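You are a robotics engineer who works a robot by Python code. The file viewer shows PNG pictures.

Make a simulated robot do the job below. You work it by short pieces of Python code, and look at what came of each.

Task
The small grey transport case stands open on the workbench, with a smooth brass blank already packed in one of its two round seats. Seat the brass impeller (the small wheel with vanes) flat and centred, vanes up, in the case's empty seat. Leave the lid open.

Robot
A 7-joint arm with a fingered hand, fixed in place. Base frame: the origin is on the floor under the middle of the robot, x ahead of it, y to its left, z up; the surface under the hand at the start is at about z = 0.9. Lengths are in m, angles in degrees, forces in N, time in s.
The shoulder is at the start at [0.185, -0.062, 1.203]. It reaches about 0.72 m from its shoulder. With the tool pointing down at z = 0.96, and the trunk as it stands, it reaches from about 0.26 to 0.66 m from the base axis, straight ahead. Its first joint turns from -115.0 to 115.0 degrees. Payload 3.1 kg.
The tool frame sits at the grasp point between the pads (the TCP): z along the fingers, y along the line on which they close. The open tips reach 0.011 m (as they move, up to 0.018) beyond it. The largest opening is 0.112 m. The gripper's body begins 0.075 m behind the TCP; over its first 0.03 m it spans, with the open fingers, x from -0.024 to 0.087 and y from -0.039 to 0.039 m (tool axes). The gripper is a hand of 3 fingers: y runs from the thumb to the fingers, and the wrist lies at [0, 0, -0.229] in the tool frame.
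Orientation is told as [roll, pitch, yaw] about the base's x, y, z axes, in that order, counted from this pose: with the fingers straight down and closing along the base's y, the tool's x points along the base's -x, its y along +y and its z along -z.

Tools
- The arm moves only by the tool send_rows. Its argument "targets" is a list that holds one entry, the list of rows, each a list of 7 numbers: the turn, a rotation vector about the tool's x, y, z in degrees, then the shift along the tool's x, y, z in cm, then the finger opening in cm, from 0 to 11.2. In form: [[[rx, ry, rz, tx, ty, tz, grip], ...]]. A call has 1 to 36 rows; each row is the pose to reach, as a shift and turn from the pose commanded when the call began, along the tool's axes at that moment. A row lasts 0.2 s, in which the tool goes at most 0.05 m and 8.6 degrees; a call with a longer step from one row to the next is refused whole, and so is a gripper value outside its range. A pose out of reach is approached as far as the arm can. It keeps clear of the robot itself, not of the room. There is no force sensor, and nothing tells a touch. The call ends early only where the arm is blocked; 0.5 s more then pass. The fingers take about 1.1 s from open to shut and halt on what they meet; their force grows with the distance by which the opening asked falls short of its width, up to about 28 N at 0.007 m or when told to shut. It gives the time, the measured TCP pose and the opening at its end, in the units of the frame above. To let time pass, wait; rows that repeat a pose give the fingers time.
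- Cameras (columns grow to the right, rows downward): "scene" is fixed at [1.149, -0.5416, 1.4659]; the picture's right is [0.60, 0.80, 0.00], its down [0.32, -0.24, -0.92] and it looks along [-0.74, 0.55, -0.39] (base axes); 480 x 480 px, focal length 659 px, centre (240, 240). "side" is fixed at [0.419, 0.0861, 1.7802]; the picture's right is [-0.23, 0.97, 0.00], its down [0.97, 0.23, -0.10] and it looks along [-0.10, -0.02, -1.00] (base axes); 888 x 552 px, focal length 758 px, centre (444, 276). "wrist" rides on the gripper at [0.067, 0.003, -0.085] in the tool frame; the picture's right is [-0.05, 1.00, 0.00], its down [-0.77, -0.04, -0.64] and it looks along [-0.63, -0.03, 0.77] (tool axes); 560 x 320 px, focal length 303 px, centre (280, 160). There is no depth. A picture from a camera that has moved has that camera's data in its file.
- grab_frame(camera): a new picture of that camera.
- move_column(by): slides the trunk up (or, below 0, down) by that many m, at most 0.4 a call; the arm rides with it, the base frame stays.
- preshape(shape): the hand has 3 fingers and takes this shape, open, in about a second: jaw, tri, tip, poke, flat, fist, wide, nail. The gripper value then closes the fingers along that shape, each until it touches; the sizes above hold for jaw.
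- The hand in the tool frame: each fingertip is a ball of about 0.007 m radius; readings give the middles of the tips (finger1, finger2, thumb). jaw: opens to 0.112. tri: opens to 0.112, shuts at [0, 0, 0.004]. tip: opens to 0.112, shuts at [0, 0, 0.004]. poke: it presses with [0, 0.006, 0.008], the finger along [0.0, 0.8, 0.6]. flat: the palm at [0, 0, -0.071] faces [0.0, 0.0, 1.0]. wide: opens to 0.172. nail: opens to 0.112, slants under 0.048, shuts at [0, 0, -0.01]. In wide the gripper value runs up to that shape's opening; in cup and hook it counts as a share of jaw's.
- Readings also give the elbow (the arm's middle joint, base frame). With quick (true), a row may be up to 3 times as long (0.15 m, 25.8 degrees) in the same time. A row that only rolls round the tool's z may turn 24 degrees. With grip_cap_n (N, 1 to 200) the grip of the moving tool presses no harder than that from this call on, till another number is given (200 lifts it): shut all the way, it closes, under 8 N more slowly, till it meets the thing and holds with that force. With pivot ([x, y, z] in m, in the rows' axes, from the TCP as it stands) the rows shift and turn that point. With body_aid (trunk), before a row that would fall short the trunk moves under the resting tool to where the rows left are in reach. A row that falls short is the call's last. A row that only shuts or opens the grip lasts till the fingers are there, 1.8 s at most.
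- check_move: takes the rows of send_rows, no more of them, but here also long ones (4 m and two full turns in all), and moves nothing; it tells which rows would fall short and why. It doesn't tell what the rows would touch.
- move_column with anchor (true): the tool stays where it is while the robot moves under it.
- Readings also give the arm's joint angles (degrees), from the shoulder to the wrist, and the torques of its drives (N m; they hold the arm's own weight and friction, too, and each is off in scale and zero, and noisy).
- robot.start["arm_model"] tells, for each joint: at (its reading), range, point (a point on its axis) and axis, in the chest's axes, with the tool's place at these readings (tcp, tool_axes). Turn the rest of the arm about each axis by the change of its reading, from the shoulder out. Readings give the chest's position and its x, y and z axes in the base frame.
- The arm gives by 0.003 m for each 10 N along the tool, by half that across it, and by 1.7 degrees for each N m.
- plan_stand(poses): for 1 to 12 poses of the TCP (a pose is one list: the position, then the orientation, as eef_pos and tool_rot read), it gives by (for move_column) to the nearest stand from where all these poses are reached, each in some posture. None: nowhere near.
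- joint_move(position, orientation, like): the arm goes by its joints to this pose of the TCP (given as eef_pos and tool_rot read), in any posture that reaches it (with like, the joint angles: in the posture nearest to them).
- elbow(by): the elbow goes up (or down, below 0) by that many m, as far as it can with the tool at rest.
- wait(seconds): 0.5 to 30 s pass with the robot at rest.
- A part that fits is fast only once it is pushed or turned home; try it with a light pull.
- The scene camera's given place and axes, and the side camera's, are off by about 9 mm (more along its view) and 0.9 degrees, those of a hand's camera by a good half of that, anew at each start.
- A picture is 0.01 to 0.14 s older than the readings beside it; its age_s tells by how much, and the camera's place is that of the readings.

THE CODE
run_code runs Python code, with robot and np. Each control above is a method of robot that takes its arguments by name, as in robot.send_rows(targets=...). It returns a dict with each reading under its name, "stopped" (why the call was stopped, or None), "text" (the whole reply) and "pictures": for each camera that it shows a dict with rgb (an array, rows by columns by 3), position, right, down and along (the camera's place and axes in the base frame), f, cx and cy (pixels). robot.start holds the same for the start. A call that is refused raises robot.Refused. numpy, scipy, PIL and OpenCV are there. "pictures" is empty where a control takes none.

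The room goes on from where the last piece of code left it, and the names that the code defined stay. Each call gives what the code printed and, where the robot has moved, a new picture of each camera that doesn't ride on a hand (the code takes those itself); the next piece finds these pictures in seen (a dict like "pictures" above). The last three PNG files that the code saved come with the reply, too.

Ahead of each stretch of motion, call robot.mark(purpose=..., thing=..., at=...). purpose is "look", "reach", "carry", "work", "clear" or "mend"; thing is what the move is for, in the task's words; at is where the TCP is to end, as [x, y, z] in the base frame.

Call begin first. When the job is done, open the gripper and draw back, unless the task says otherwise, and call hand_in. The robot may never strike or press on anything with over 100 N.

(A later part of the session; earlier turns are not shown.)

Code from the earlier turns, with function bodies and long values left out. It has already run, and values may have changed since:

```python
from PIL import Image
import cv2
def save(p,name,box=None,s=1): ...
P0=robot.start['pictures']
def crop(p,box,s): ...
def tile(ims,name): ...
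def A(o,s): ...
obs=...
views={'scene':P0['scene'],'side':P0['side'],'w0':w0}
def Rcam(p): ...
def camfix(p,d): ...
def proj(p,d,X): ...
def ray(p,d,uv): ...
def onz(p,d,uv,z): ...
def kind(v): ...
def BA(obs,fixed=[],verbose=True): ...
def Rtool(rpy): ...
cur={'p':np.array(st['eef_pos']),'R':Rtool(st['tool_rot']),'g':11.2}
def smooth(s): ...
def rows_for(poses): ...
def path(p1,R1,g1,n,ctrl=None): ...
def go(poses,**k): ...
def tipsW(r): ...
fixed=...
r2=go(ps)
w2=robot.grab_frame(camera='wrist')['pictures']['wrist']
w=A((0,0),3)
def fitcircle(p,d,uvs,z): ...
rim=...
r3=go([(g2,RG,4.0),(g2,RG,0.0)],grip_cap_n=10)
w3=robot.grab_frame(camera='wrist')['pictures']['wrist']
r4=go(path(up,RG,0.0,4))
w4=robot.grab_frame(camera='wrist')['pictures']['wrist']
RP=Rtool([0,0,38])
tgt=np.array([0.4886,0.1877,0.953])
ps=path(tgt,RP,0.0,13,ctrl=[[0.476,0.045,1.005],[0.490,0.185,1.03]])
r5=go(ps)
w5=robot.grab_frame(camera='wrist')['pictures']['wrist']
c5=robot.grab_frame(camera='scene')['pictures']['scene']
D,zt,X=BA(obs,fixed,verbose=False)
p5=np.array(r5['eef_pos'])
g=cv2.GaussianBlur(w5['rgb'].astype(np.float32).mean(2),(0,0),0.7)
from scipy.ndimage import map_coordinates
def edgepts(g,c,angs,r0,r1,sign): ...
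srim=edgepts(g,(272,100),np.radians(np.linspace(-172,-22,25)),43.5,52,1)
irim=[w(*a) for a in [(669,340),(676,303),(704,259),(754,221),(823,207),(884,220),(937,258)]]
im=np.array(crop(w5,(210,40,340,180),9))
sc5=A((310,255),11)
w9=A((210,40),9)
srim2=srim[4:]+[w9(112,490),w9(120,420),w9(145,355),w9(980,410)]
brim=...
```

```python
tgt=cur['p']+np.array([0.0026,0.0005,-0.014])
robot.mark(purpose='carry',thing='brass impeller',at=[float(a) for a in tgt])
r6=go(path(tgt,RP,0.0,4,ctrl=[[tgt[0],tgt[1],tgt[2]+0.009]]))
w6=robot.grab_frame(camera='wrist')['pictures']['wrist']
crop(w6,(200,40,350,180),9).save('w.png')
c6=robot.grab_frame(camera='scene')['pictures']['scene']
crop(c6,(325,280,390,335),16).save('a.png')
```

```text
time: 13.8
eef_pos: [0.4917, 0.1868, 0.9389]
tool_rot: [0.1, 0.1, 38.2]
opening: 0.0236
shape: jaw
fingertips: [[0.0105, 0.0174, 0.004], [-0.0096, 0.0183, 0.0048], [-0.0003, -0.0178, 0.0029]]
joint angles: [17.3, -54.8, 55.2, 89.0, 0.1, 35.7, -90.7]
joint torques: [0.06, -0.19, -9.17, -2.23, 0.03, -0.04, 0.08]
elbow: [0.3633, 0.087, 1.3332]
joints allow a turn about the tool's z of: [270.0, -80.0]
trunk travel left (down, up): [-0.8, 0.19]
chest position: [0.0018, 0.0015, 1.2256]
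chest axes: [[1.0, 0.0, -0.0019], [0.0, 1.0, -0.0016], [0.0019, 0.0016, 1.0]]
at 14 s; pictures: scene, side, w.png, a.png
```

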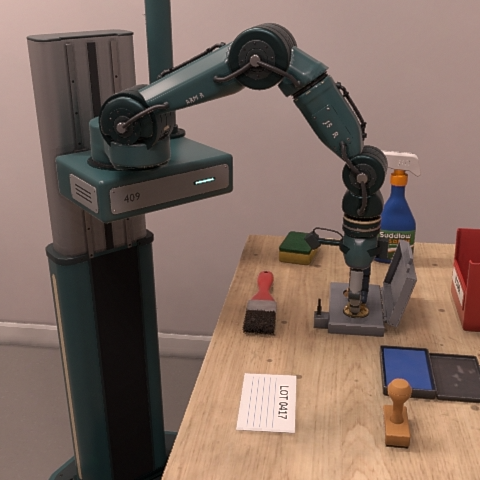

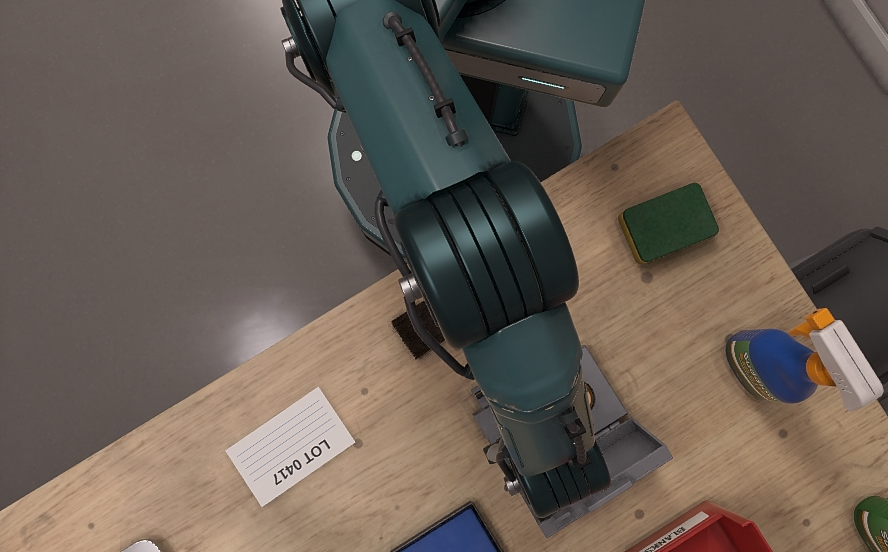

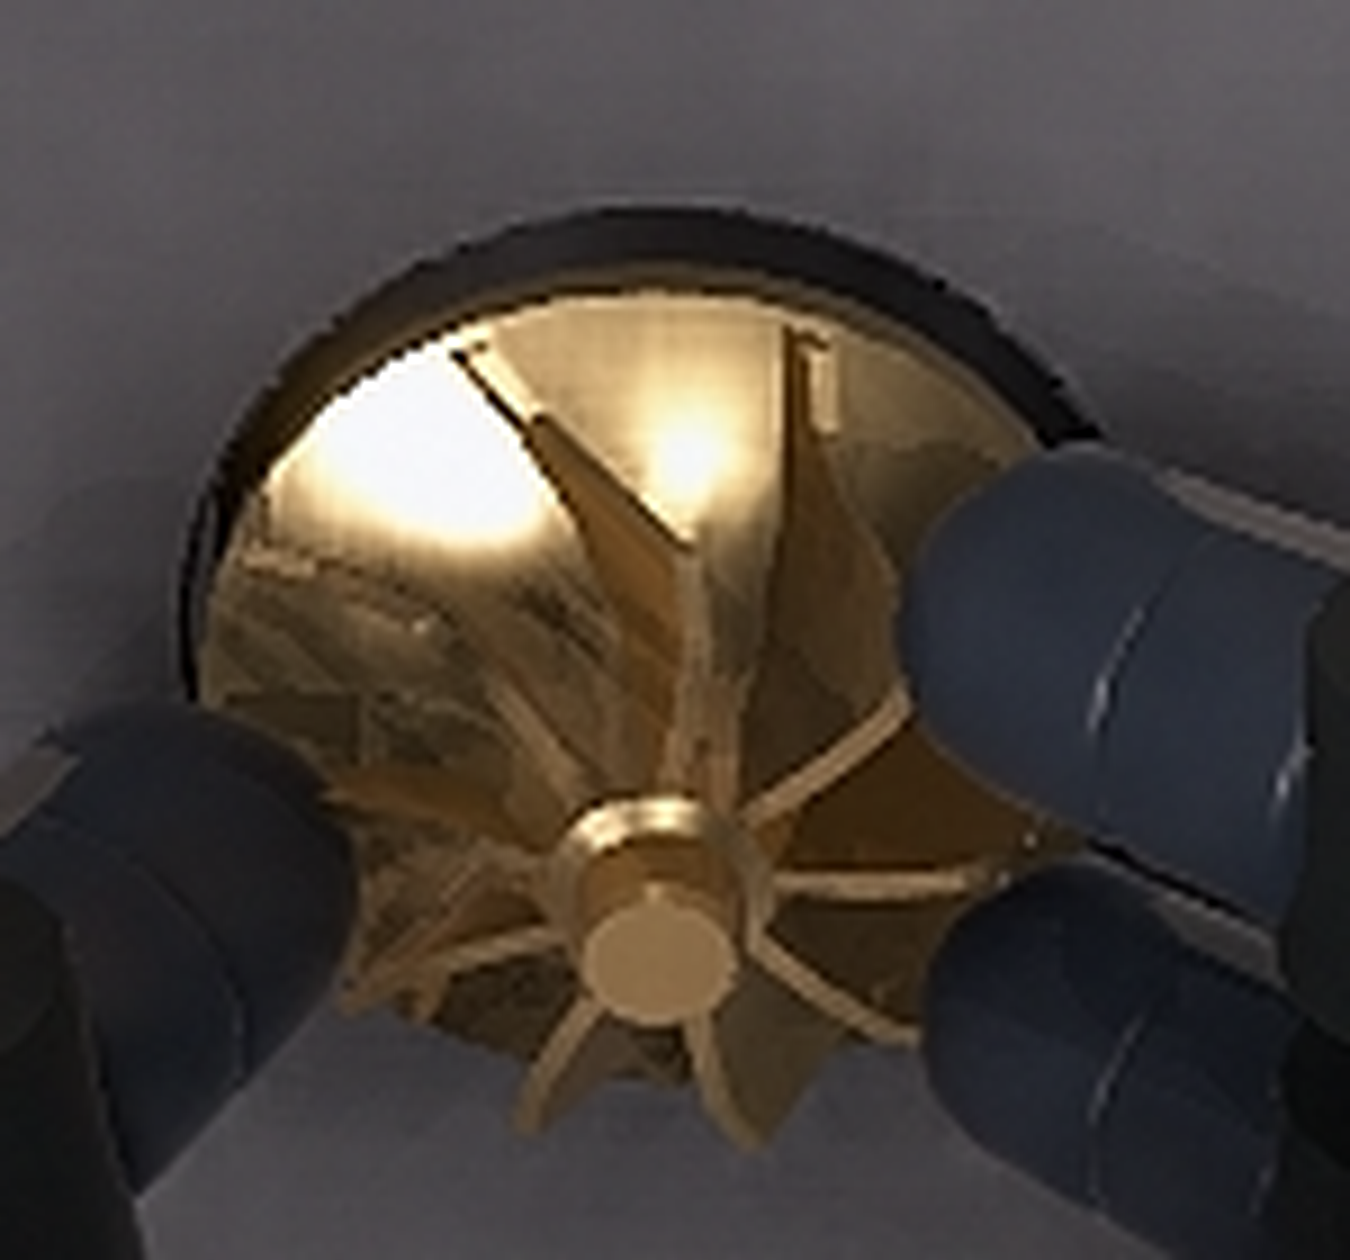

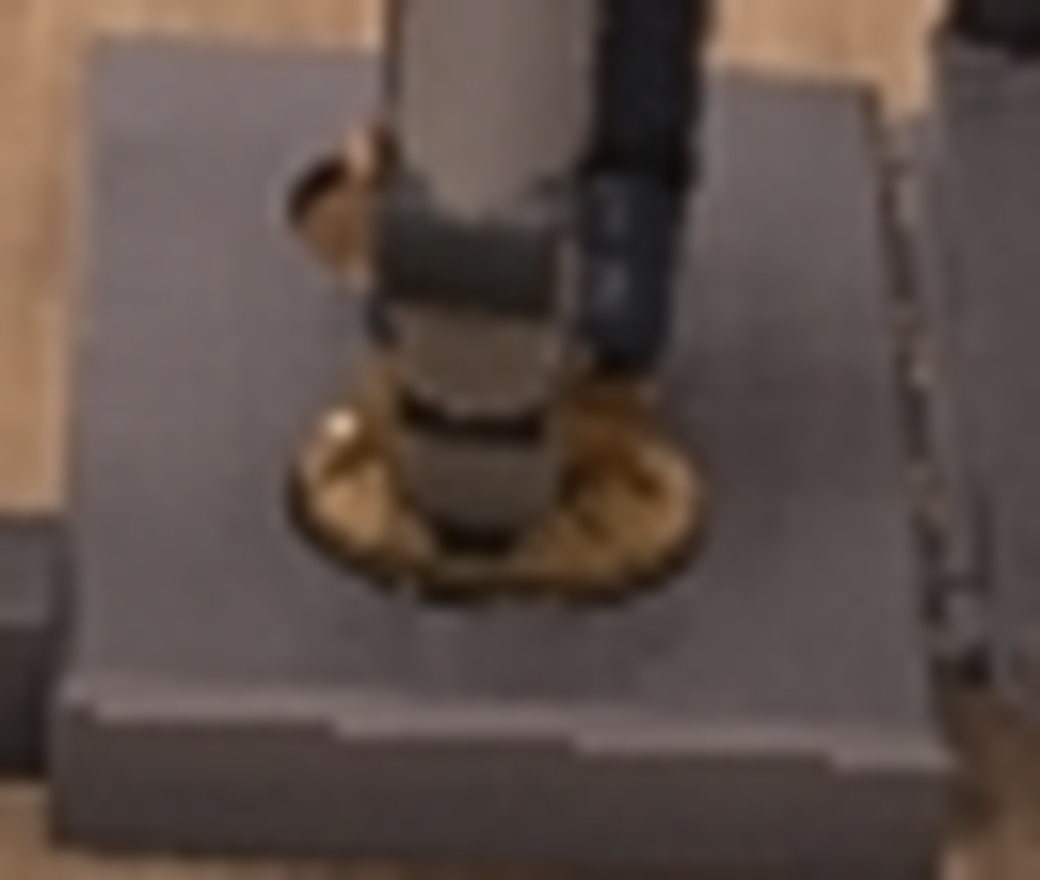

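```python
w9=A((200,40),9)
srim6=[w9(*a) for a in [(176,620),(186,540),(222,460),(290,368),(380,292),(480,238),(580,209),(680,203),(780,215),(880,250),(970,300),(1050,372),(1095,430)]]
irim6=[w9(*a) for a in [(200,690),(207,610),(232,535),(290,440),(370,362),(460,305),(560,273),(670,262),(780,274),(880,312),(970,372),(1035,437)]]
print(w6['position'])
for z in (.918,.919,.920,.921): print('seat',z,fitcircle(w6,D['wrist'],srim6,z))
for z in (.921,.922,.923,.924): print('imp',z,fitcircle(w6,D['wrist'],irim6,z))
print('cam z over wheel base at grasp', w3['position'][2]-zt, w2['position'][2]-zt)
```

```text
[0.436 0.149 1.025]
seat 0.918 (array([0.49222149, 0.19094757, 0.02259373]), np.float64(0.00027313439836238254))
seat 0.919 (array([0.49171183, 0.19061368, 0.02238673]), np.float64(0.000270631915767771))
seat 0.92 (array([0.49120217, 0.19027979, 0.02217972]), np.float64(0.00026812943316719545))
seat 0.921 (array([0.49069251, 0.1899459 , 0.02197272]), np.float64(0.00026562695057838134))
imp 0.921 (array([0.49188622, 0.19060687, 0.02084941]), np.float64(0.0002920277789733722))
imp 0.922 (array([0.49136531, 0.19026675, 0.02065299]), np.float64(0.0002892765727907122))
imp 0.923 (array([0.49084441, 0.18992664, 0.02045657]), np.float64(0.0002865253667991667))
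imp 0.924 (array([0.4903235 , 0.18958652, 0.02026015]), np.float64(0.00028377416065656497))
cam z over wheel base at grasp 0.10085474639337044 0.10225474639337051
at 14 s; pictures: none, as the robot has not moved
```

```python
tgt=cur['p']+np.array([0,0,-0.008])
robot.mark(purpose='carry',thing='brass impeller',at=[float(a) for a in tgt])
r7=go(path(tgt,RP,0.0,4))
w7=robot.grab_frame(camera='wrist')['pictures']['wrist']
crop(w7,(190,20,510,200),5).save('w.png')
c7=robot.grab_frame(camera='scene')['pictures']['scene']
crop(c7,(325,280,390,335),16).save('a.png')
```

```text
time: 14.8
eef_pos: [0.4908, 0.1862, 0.9322]
tool_rot: [0.1, 0.1, 38.0]
opening: 0.0236
shape: jaw
fingertips: [[0.0105, 0.0174, 0.004], [-0.0096, 0.0183, 0.0048], [-0.0001, -0.0191, 0.003]]
joint angles: [17.1, -54.5, 56.5, 88.5, 0.1, 35.0, -90.8]
joint torques: [-0.25, -0.06, -9.0, -1.94, -0.09, -0.07, 0.12]
elbow: [0.3649, 0.0886, 1.3269]
joints allow a turn about the tool's z of: [270.0, -80.0]
trunk travel left (down, up): [-0.8, 0.19]
chest position: [0.0016, 0.0014, 1.2256]
chest axes: [[1.0, 0.0, -0.0017], [0.0, 1.0, -0.0016], [0.0017, 0.0016, 1.0]]
at 15 s; pictures: scene, side, w.png, a.png
```

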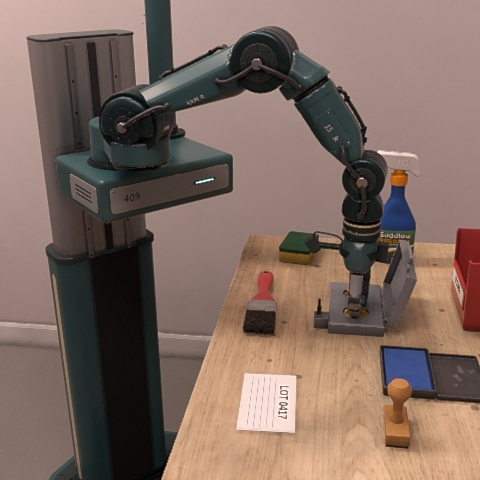

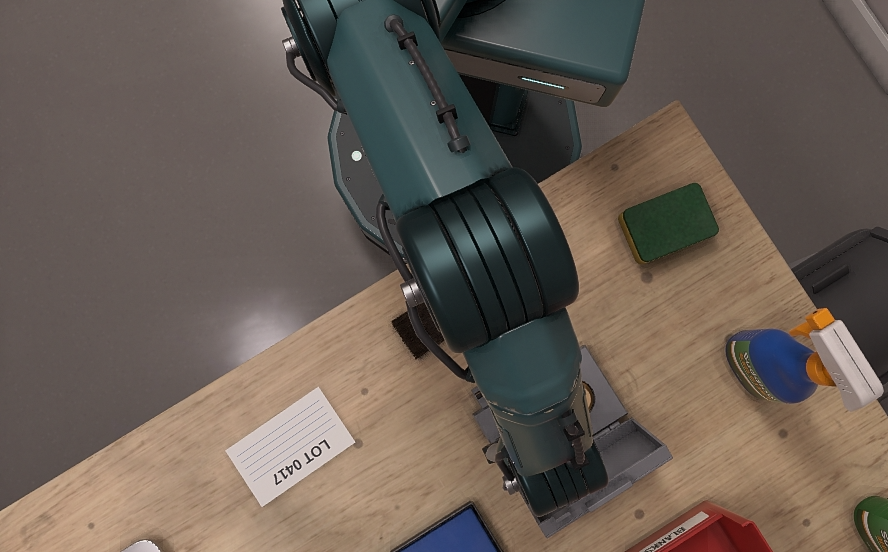

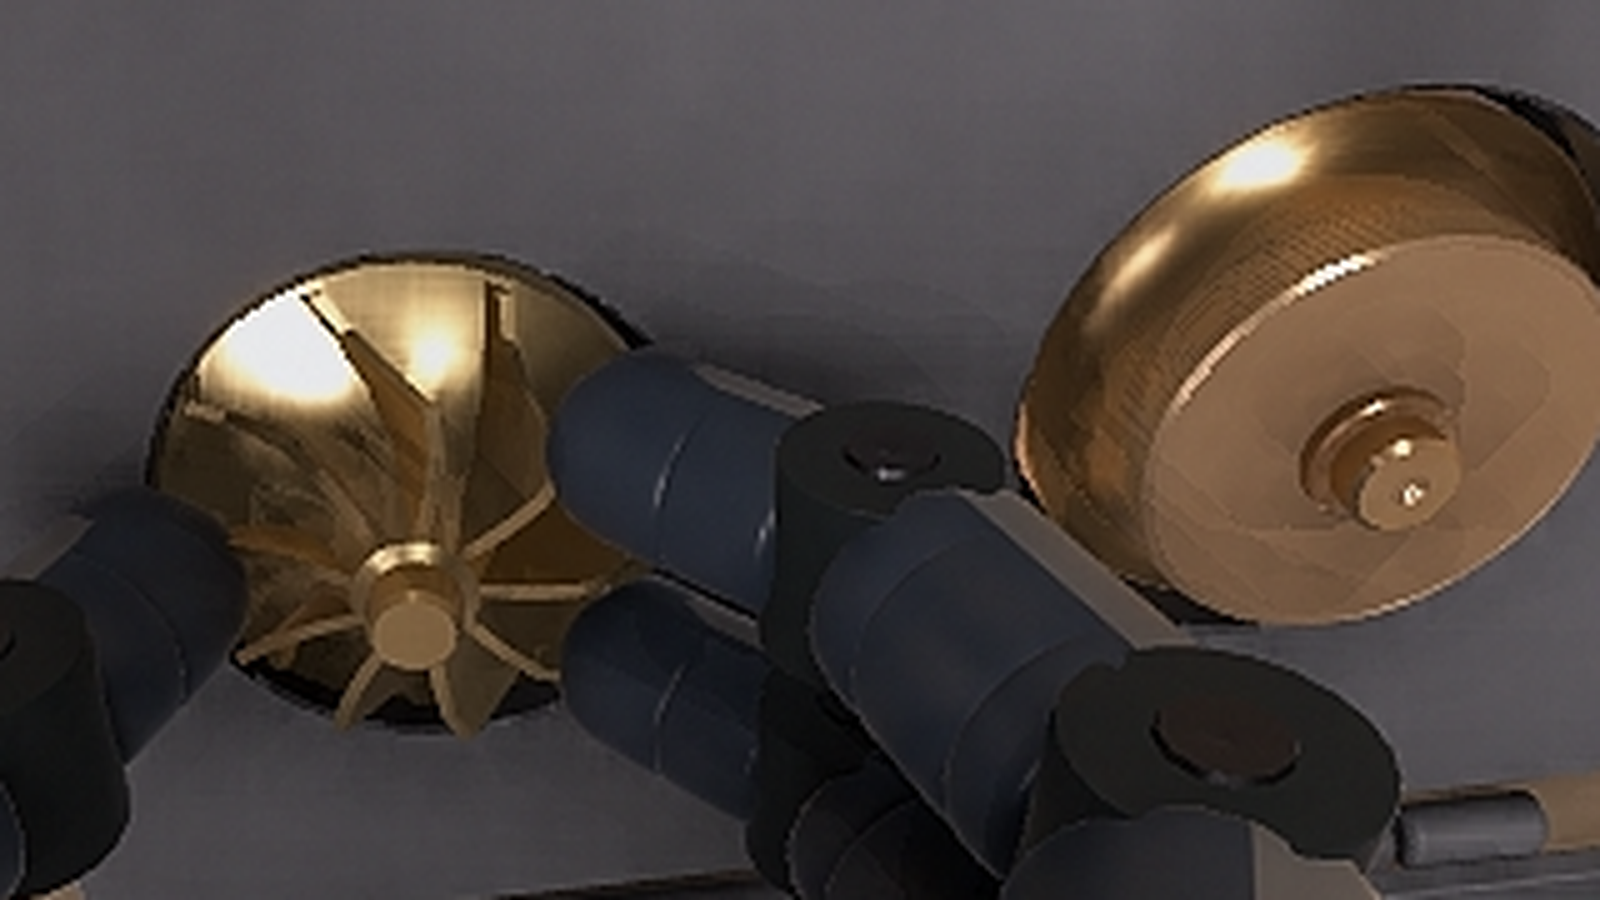

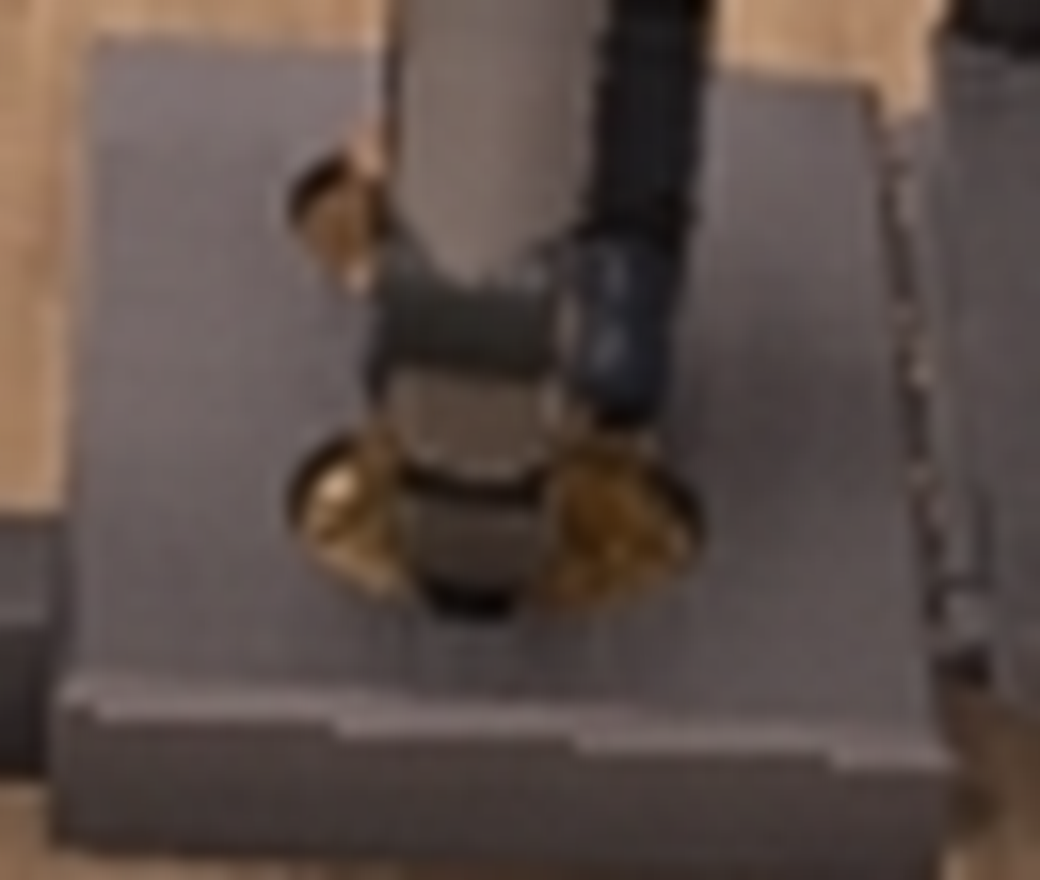

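```python
p7=cur['p'].copy(); end=np.array([0.43,0.115,1.06])
old=dict(cur); cur['g']=4.0
ps=path(end,RP,11.2,10,ctrl=[p7+[0,0,0.07],p7+[-0.01,-0.01,0.11]])
cur.update(old)
ps=[(p7,RP,4.0)]+ps
for p,_,g_ in ps: print(np.round(p,3),round(g_,1))
robot.mark(purpose='clear',thing='brass impeller',at=[float(a) for a in end])
r8=go(ps)
w8=robot.grab_frame(camera='wrist')['pictures']['wrist']
save(w8,'w.png',s=3)
c8=robot.grab_frame(camera='scene')['pictures']['scene']
s8=robot.grab_frame(camera='side')['pictures']['side']
tile([crop(c8,(325,275,390,335),14),crop(s8,(495,370,605,460),9)],'a.png')
```

```text
[0.491 0.188 0.931] 4.0
[0.491 0.188 0.936] 4.2
[0.491 0.188 0.95 ] 4.7
[0.49  0.187 0.97 ] 5.6
[0.486 0.183 0.993] 6.5
[0.479 0.174 1.017] 7.6
[0.467 0.16  1.036] 8.7
[0.453 0.144 1.048] 9.6
[0.441 0.129 1.055] 10.5
[0.433 0.119 1.059] 11.0
[0.43  0.115 1.06 ] 11.2
time: 18.2
eef_pos: [0.43, 0.1116, 1.0593]
tool_rot: [0.1, 0.0, 38.2]
opening: 0.1121
shape: jaw
fingertips: [[0.0099, 0.0631, 0.0049], [-0.0099, 0.0632, 0.0053], [0.0007, -0.064, 0.0046]]
joint angles: [30.6, -66.6, 23.4, 111.8, 0.1, 44.7, -92.2]
joint torques: [0.09, -0.07, -5.88, -2.44, 0.09, 0.07, 0.04]
elbow: [0.2827, 0.003, 1.4256]
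joints allow a turn about the tool's z of: [270.0, -80.0]
trunk travel left (down, up): [-0.8, 0.19]
chest position: [0.0018, 0.0025, 1.2239]
chest axes: [[1.0, 0.0, -0.0012], [0.0, 1.0, -0.0009], [0.0012, 0.0009, 1.0]]
at 18 s; pictures: scene, side, w.png, a.png
```

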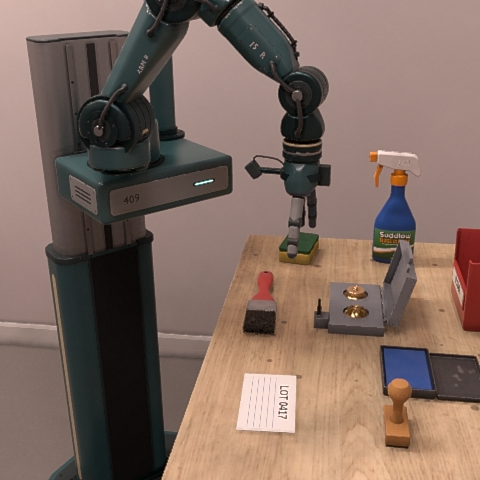

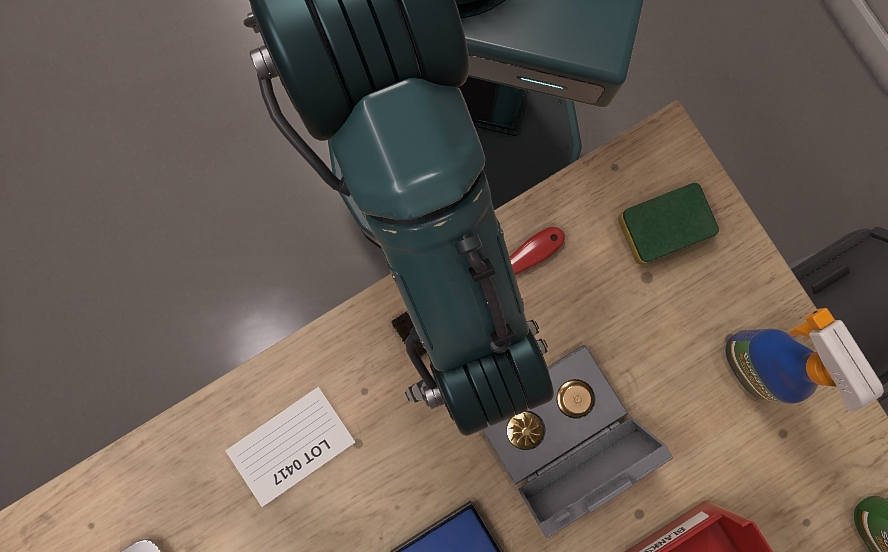

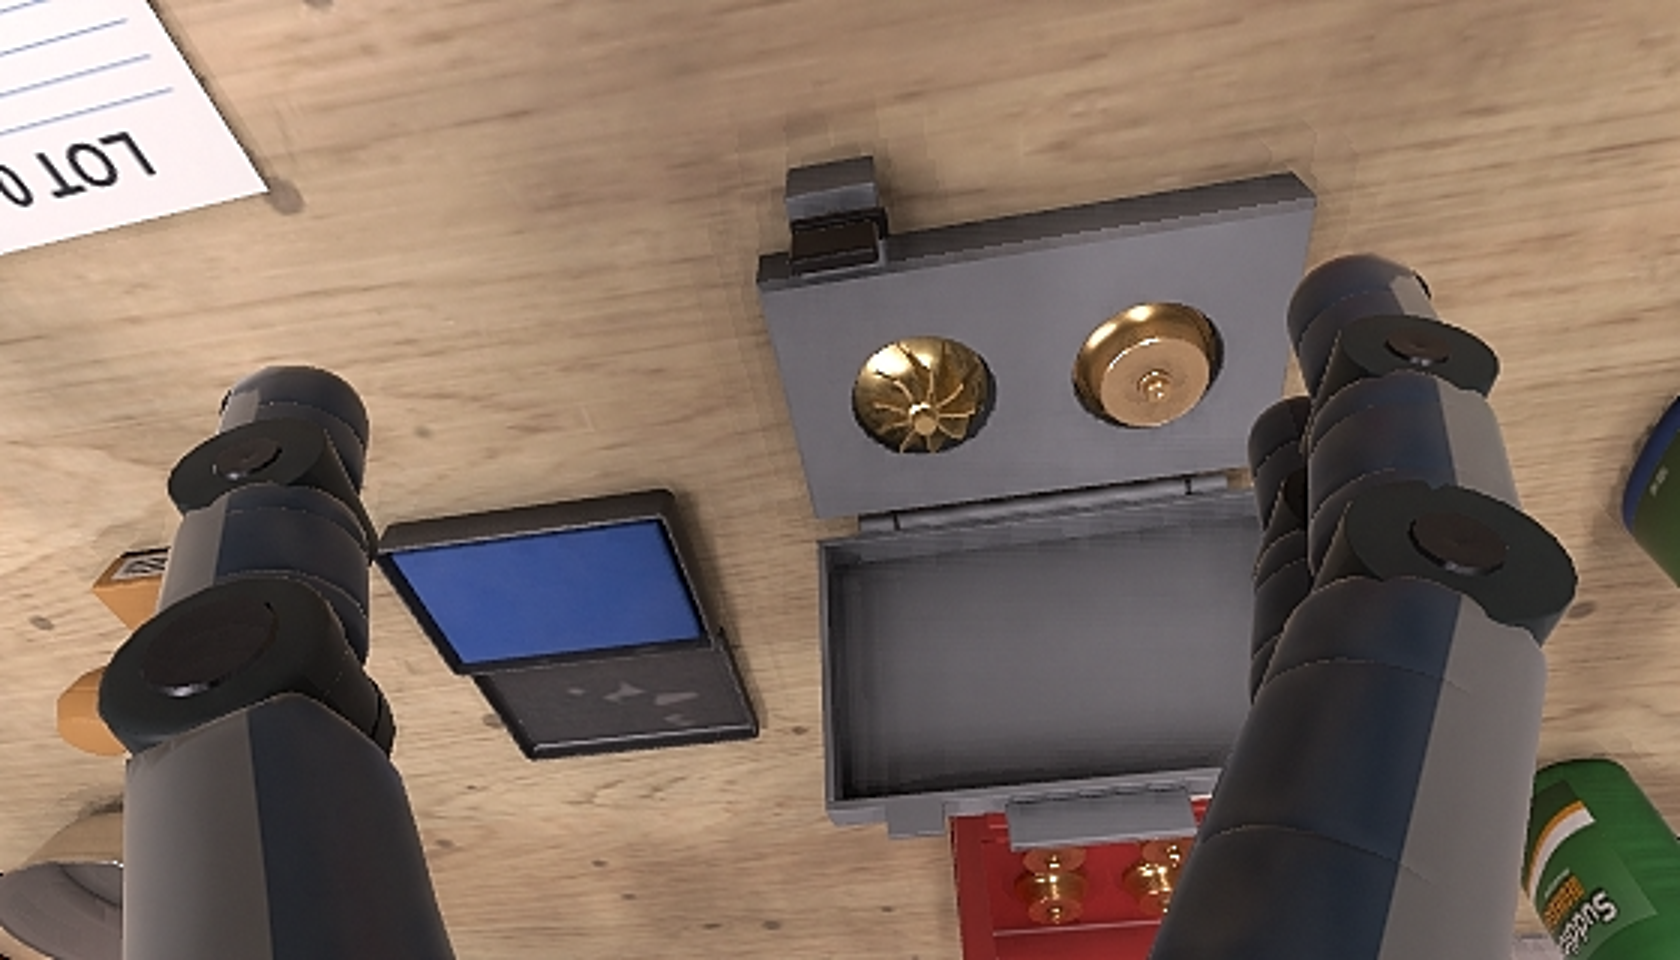

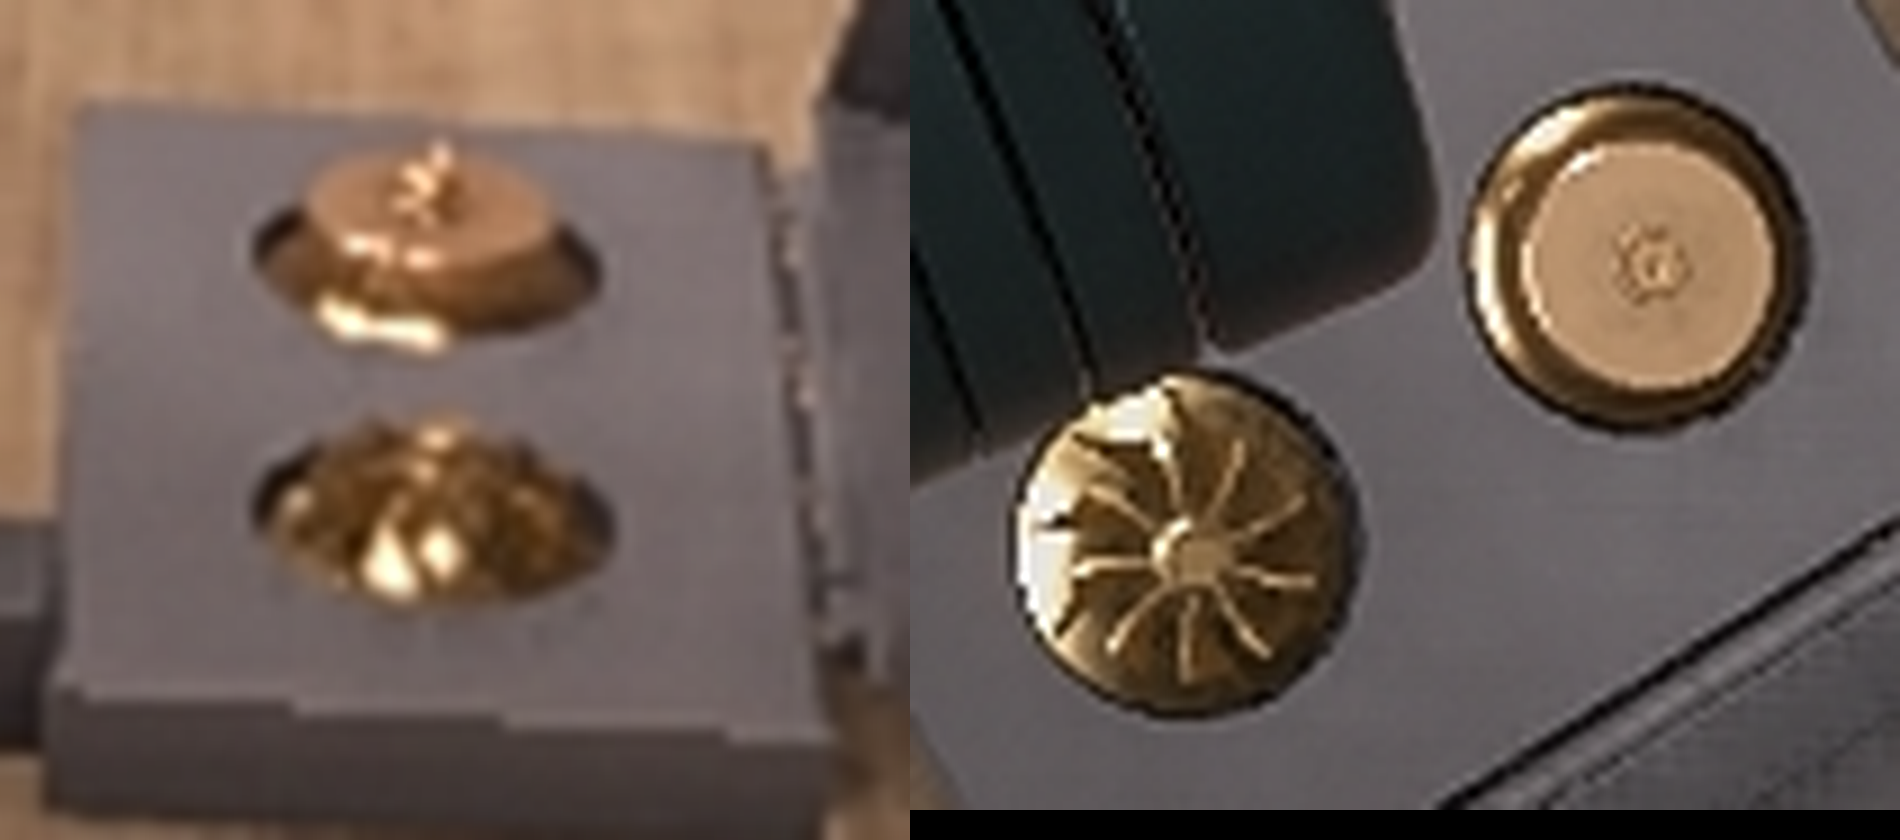

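```python
def tri(L):
    M=np.zeros((3,3));b=np.zeros(3)
    for p,d,uv in L:
        c,v=ray(p,d,uv);Q=np.eye(3)-np.outer(v,v);M+=Q;b+=Q@c
    return np.linalg.solve(M,b)
nose=tri([(c8,D['scene'],(325+436/14,275+432/14)),(s8,D['side'],(495+(1198-910)/9,370+557/9))])
seatc=tri([(c8,D['scene'],(325+435/14,275+517/14)),(s8,D['side'],(495+(1187-910)/9,370+543/9))])
print('nose',nose,'seat rim centre',seatc,'diff mm',1000*(nose-seatc),'wheel height mm',1000*(X['imptop2'][2]-zt))
crop(w8,(270,90,420,165),11).save('w.png')
d=np.abs(cv2.GaussianBlur(c8['rgb'],(0,0),1).astype(int)-cv2.GaussianBlur(P0['scene']['rgb'],(0,0),1).astype(int)).max(2)
Image.fromarray(np.clip(d*4,0,255).astype(np.uint8)).resize((960,960)).save('d.png')
```

```text
nose [0.48861062 0.18814135 0.93216152] seat rim centre [0.48856779 0.18825941 0.92058731] diff mm [ 0.04283042 -0.11805762 11.57420695] wheel height mm 19.374930105706678
at 18 s; pictures: w.png, d.png
```

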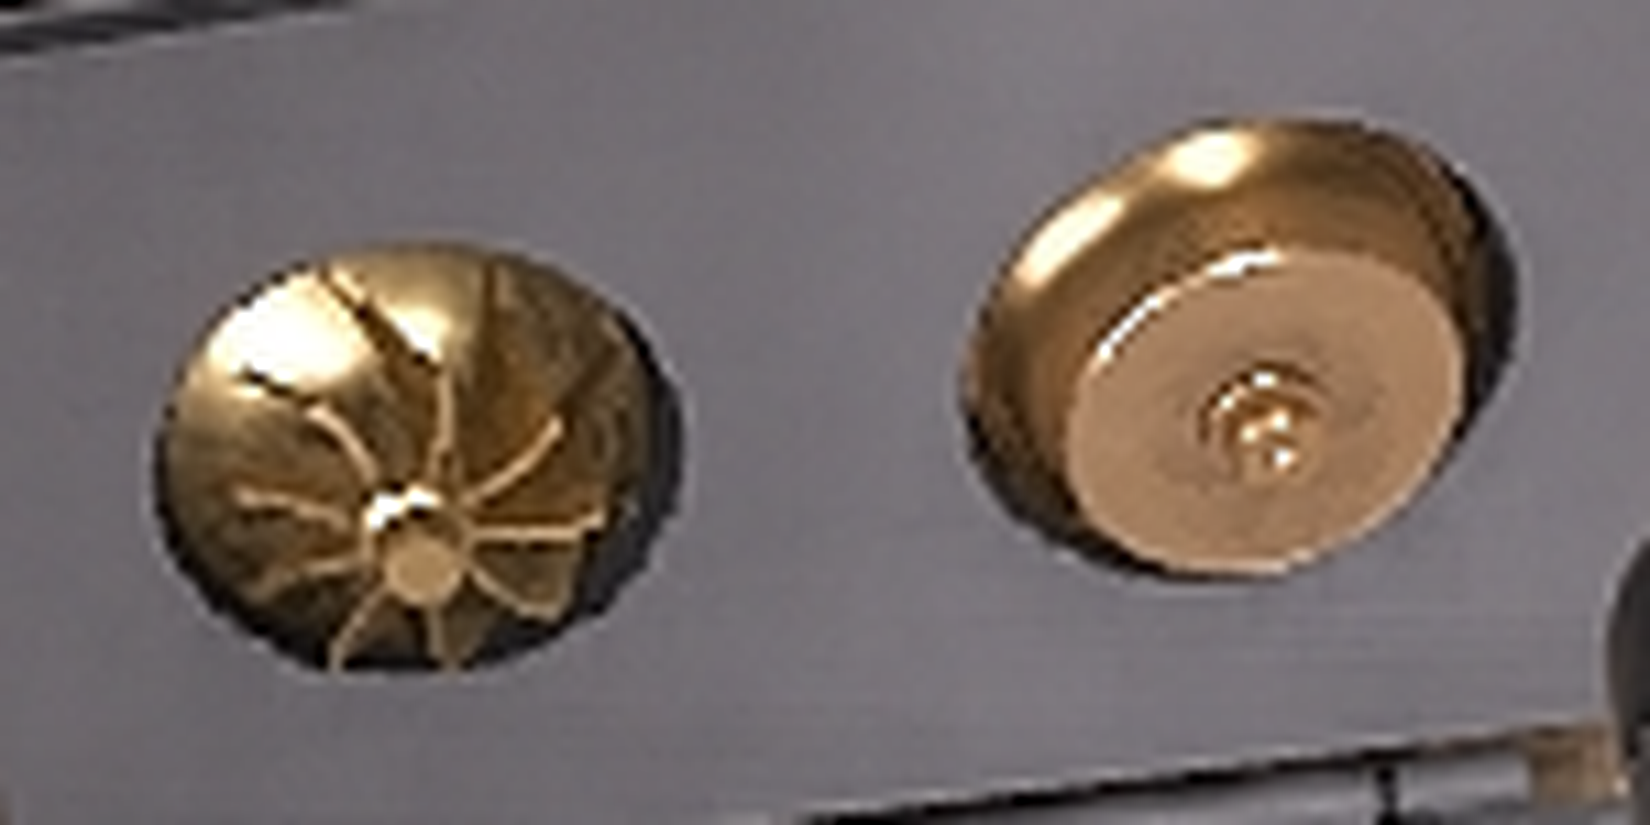

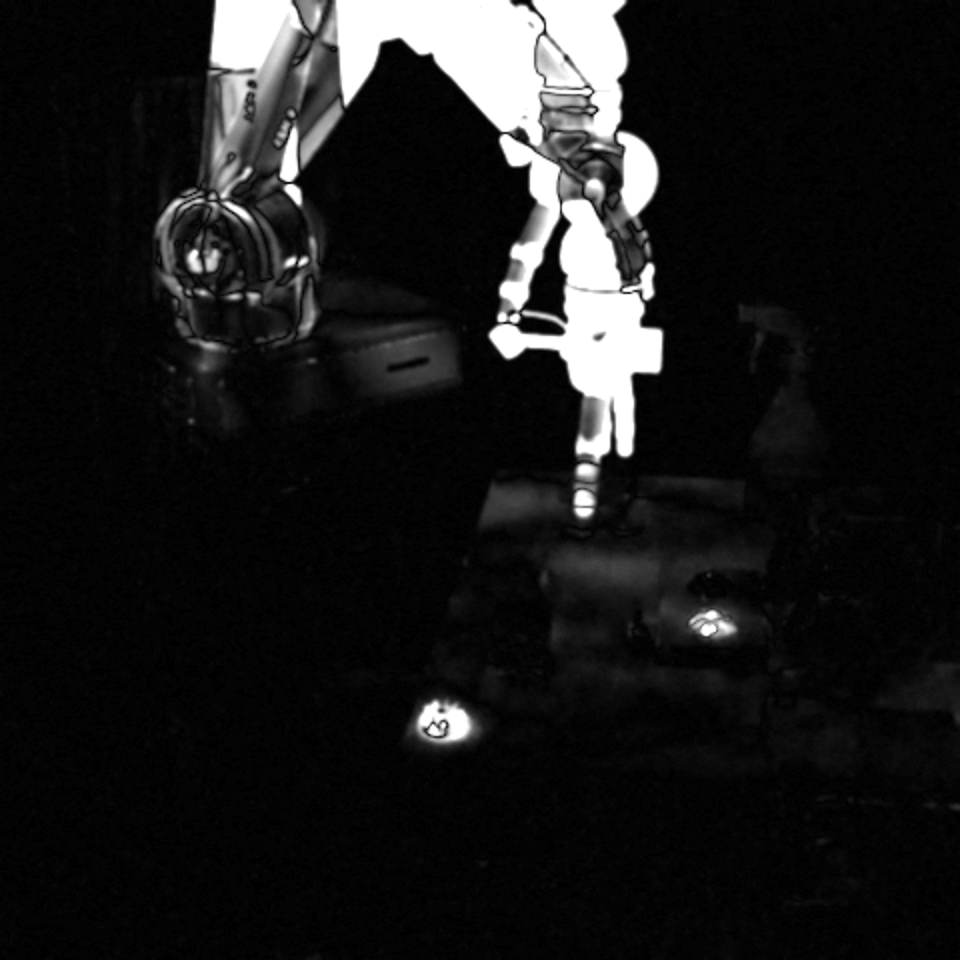

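Request:
hand_in()

```text
Handed in.
```

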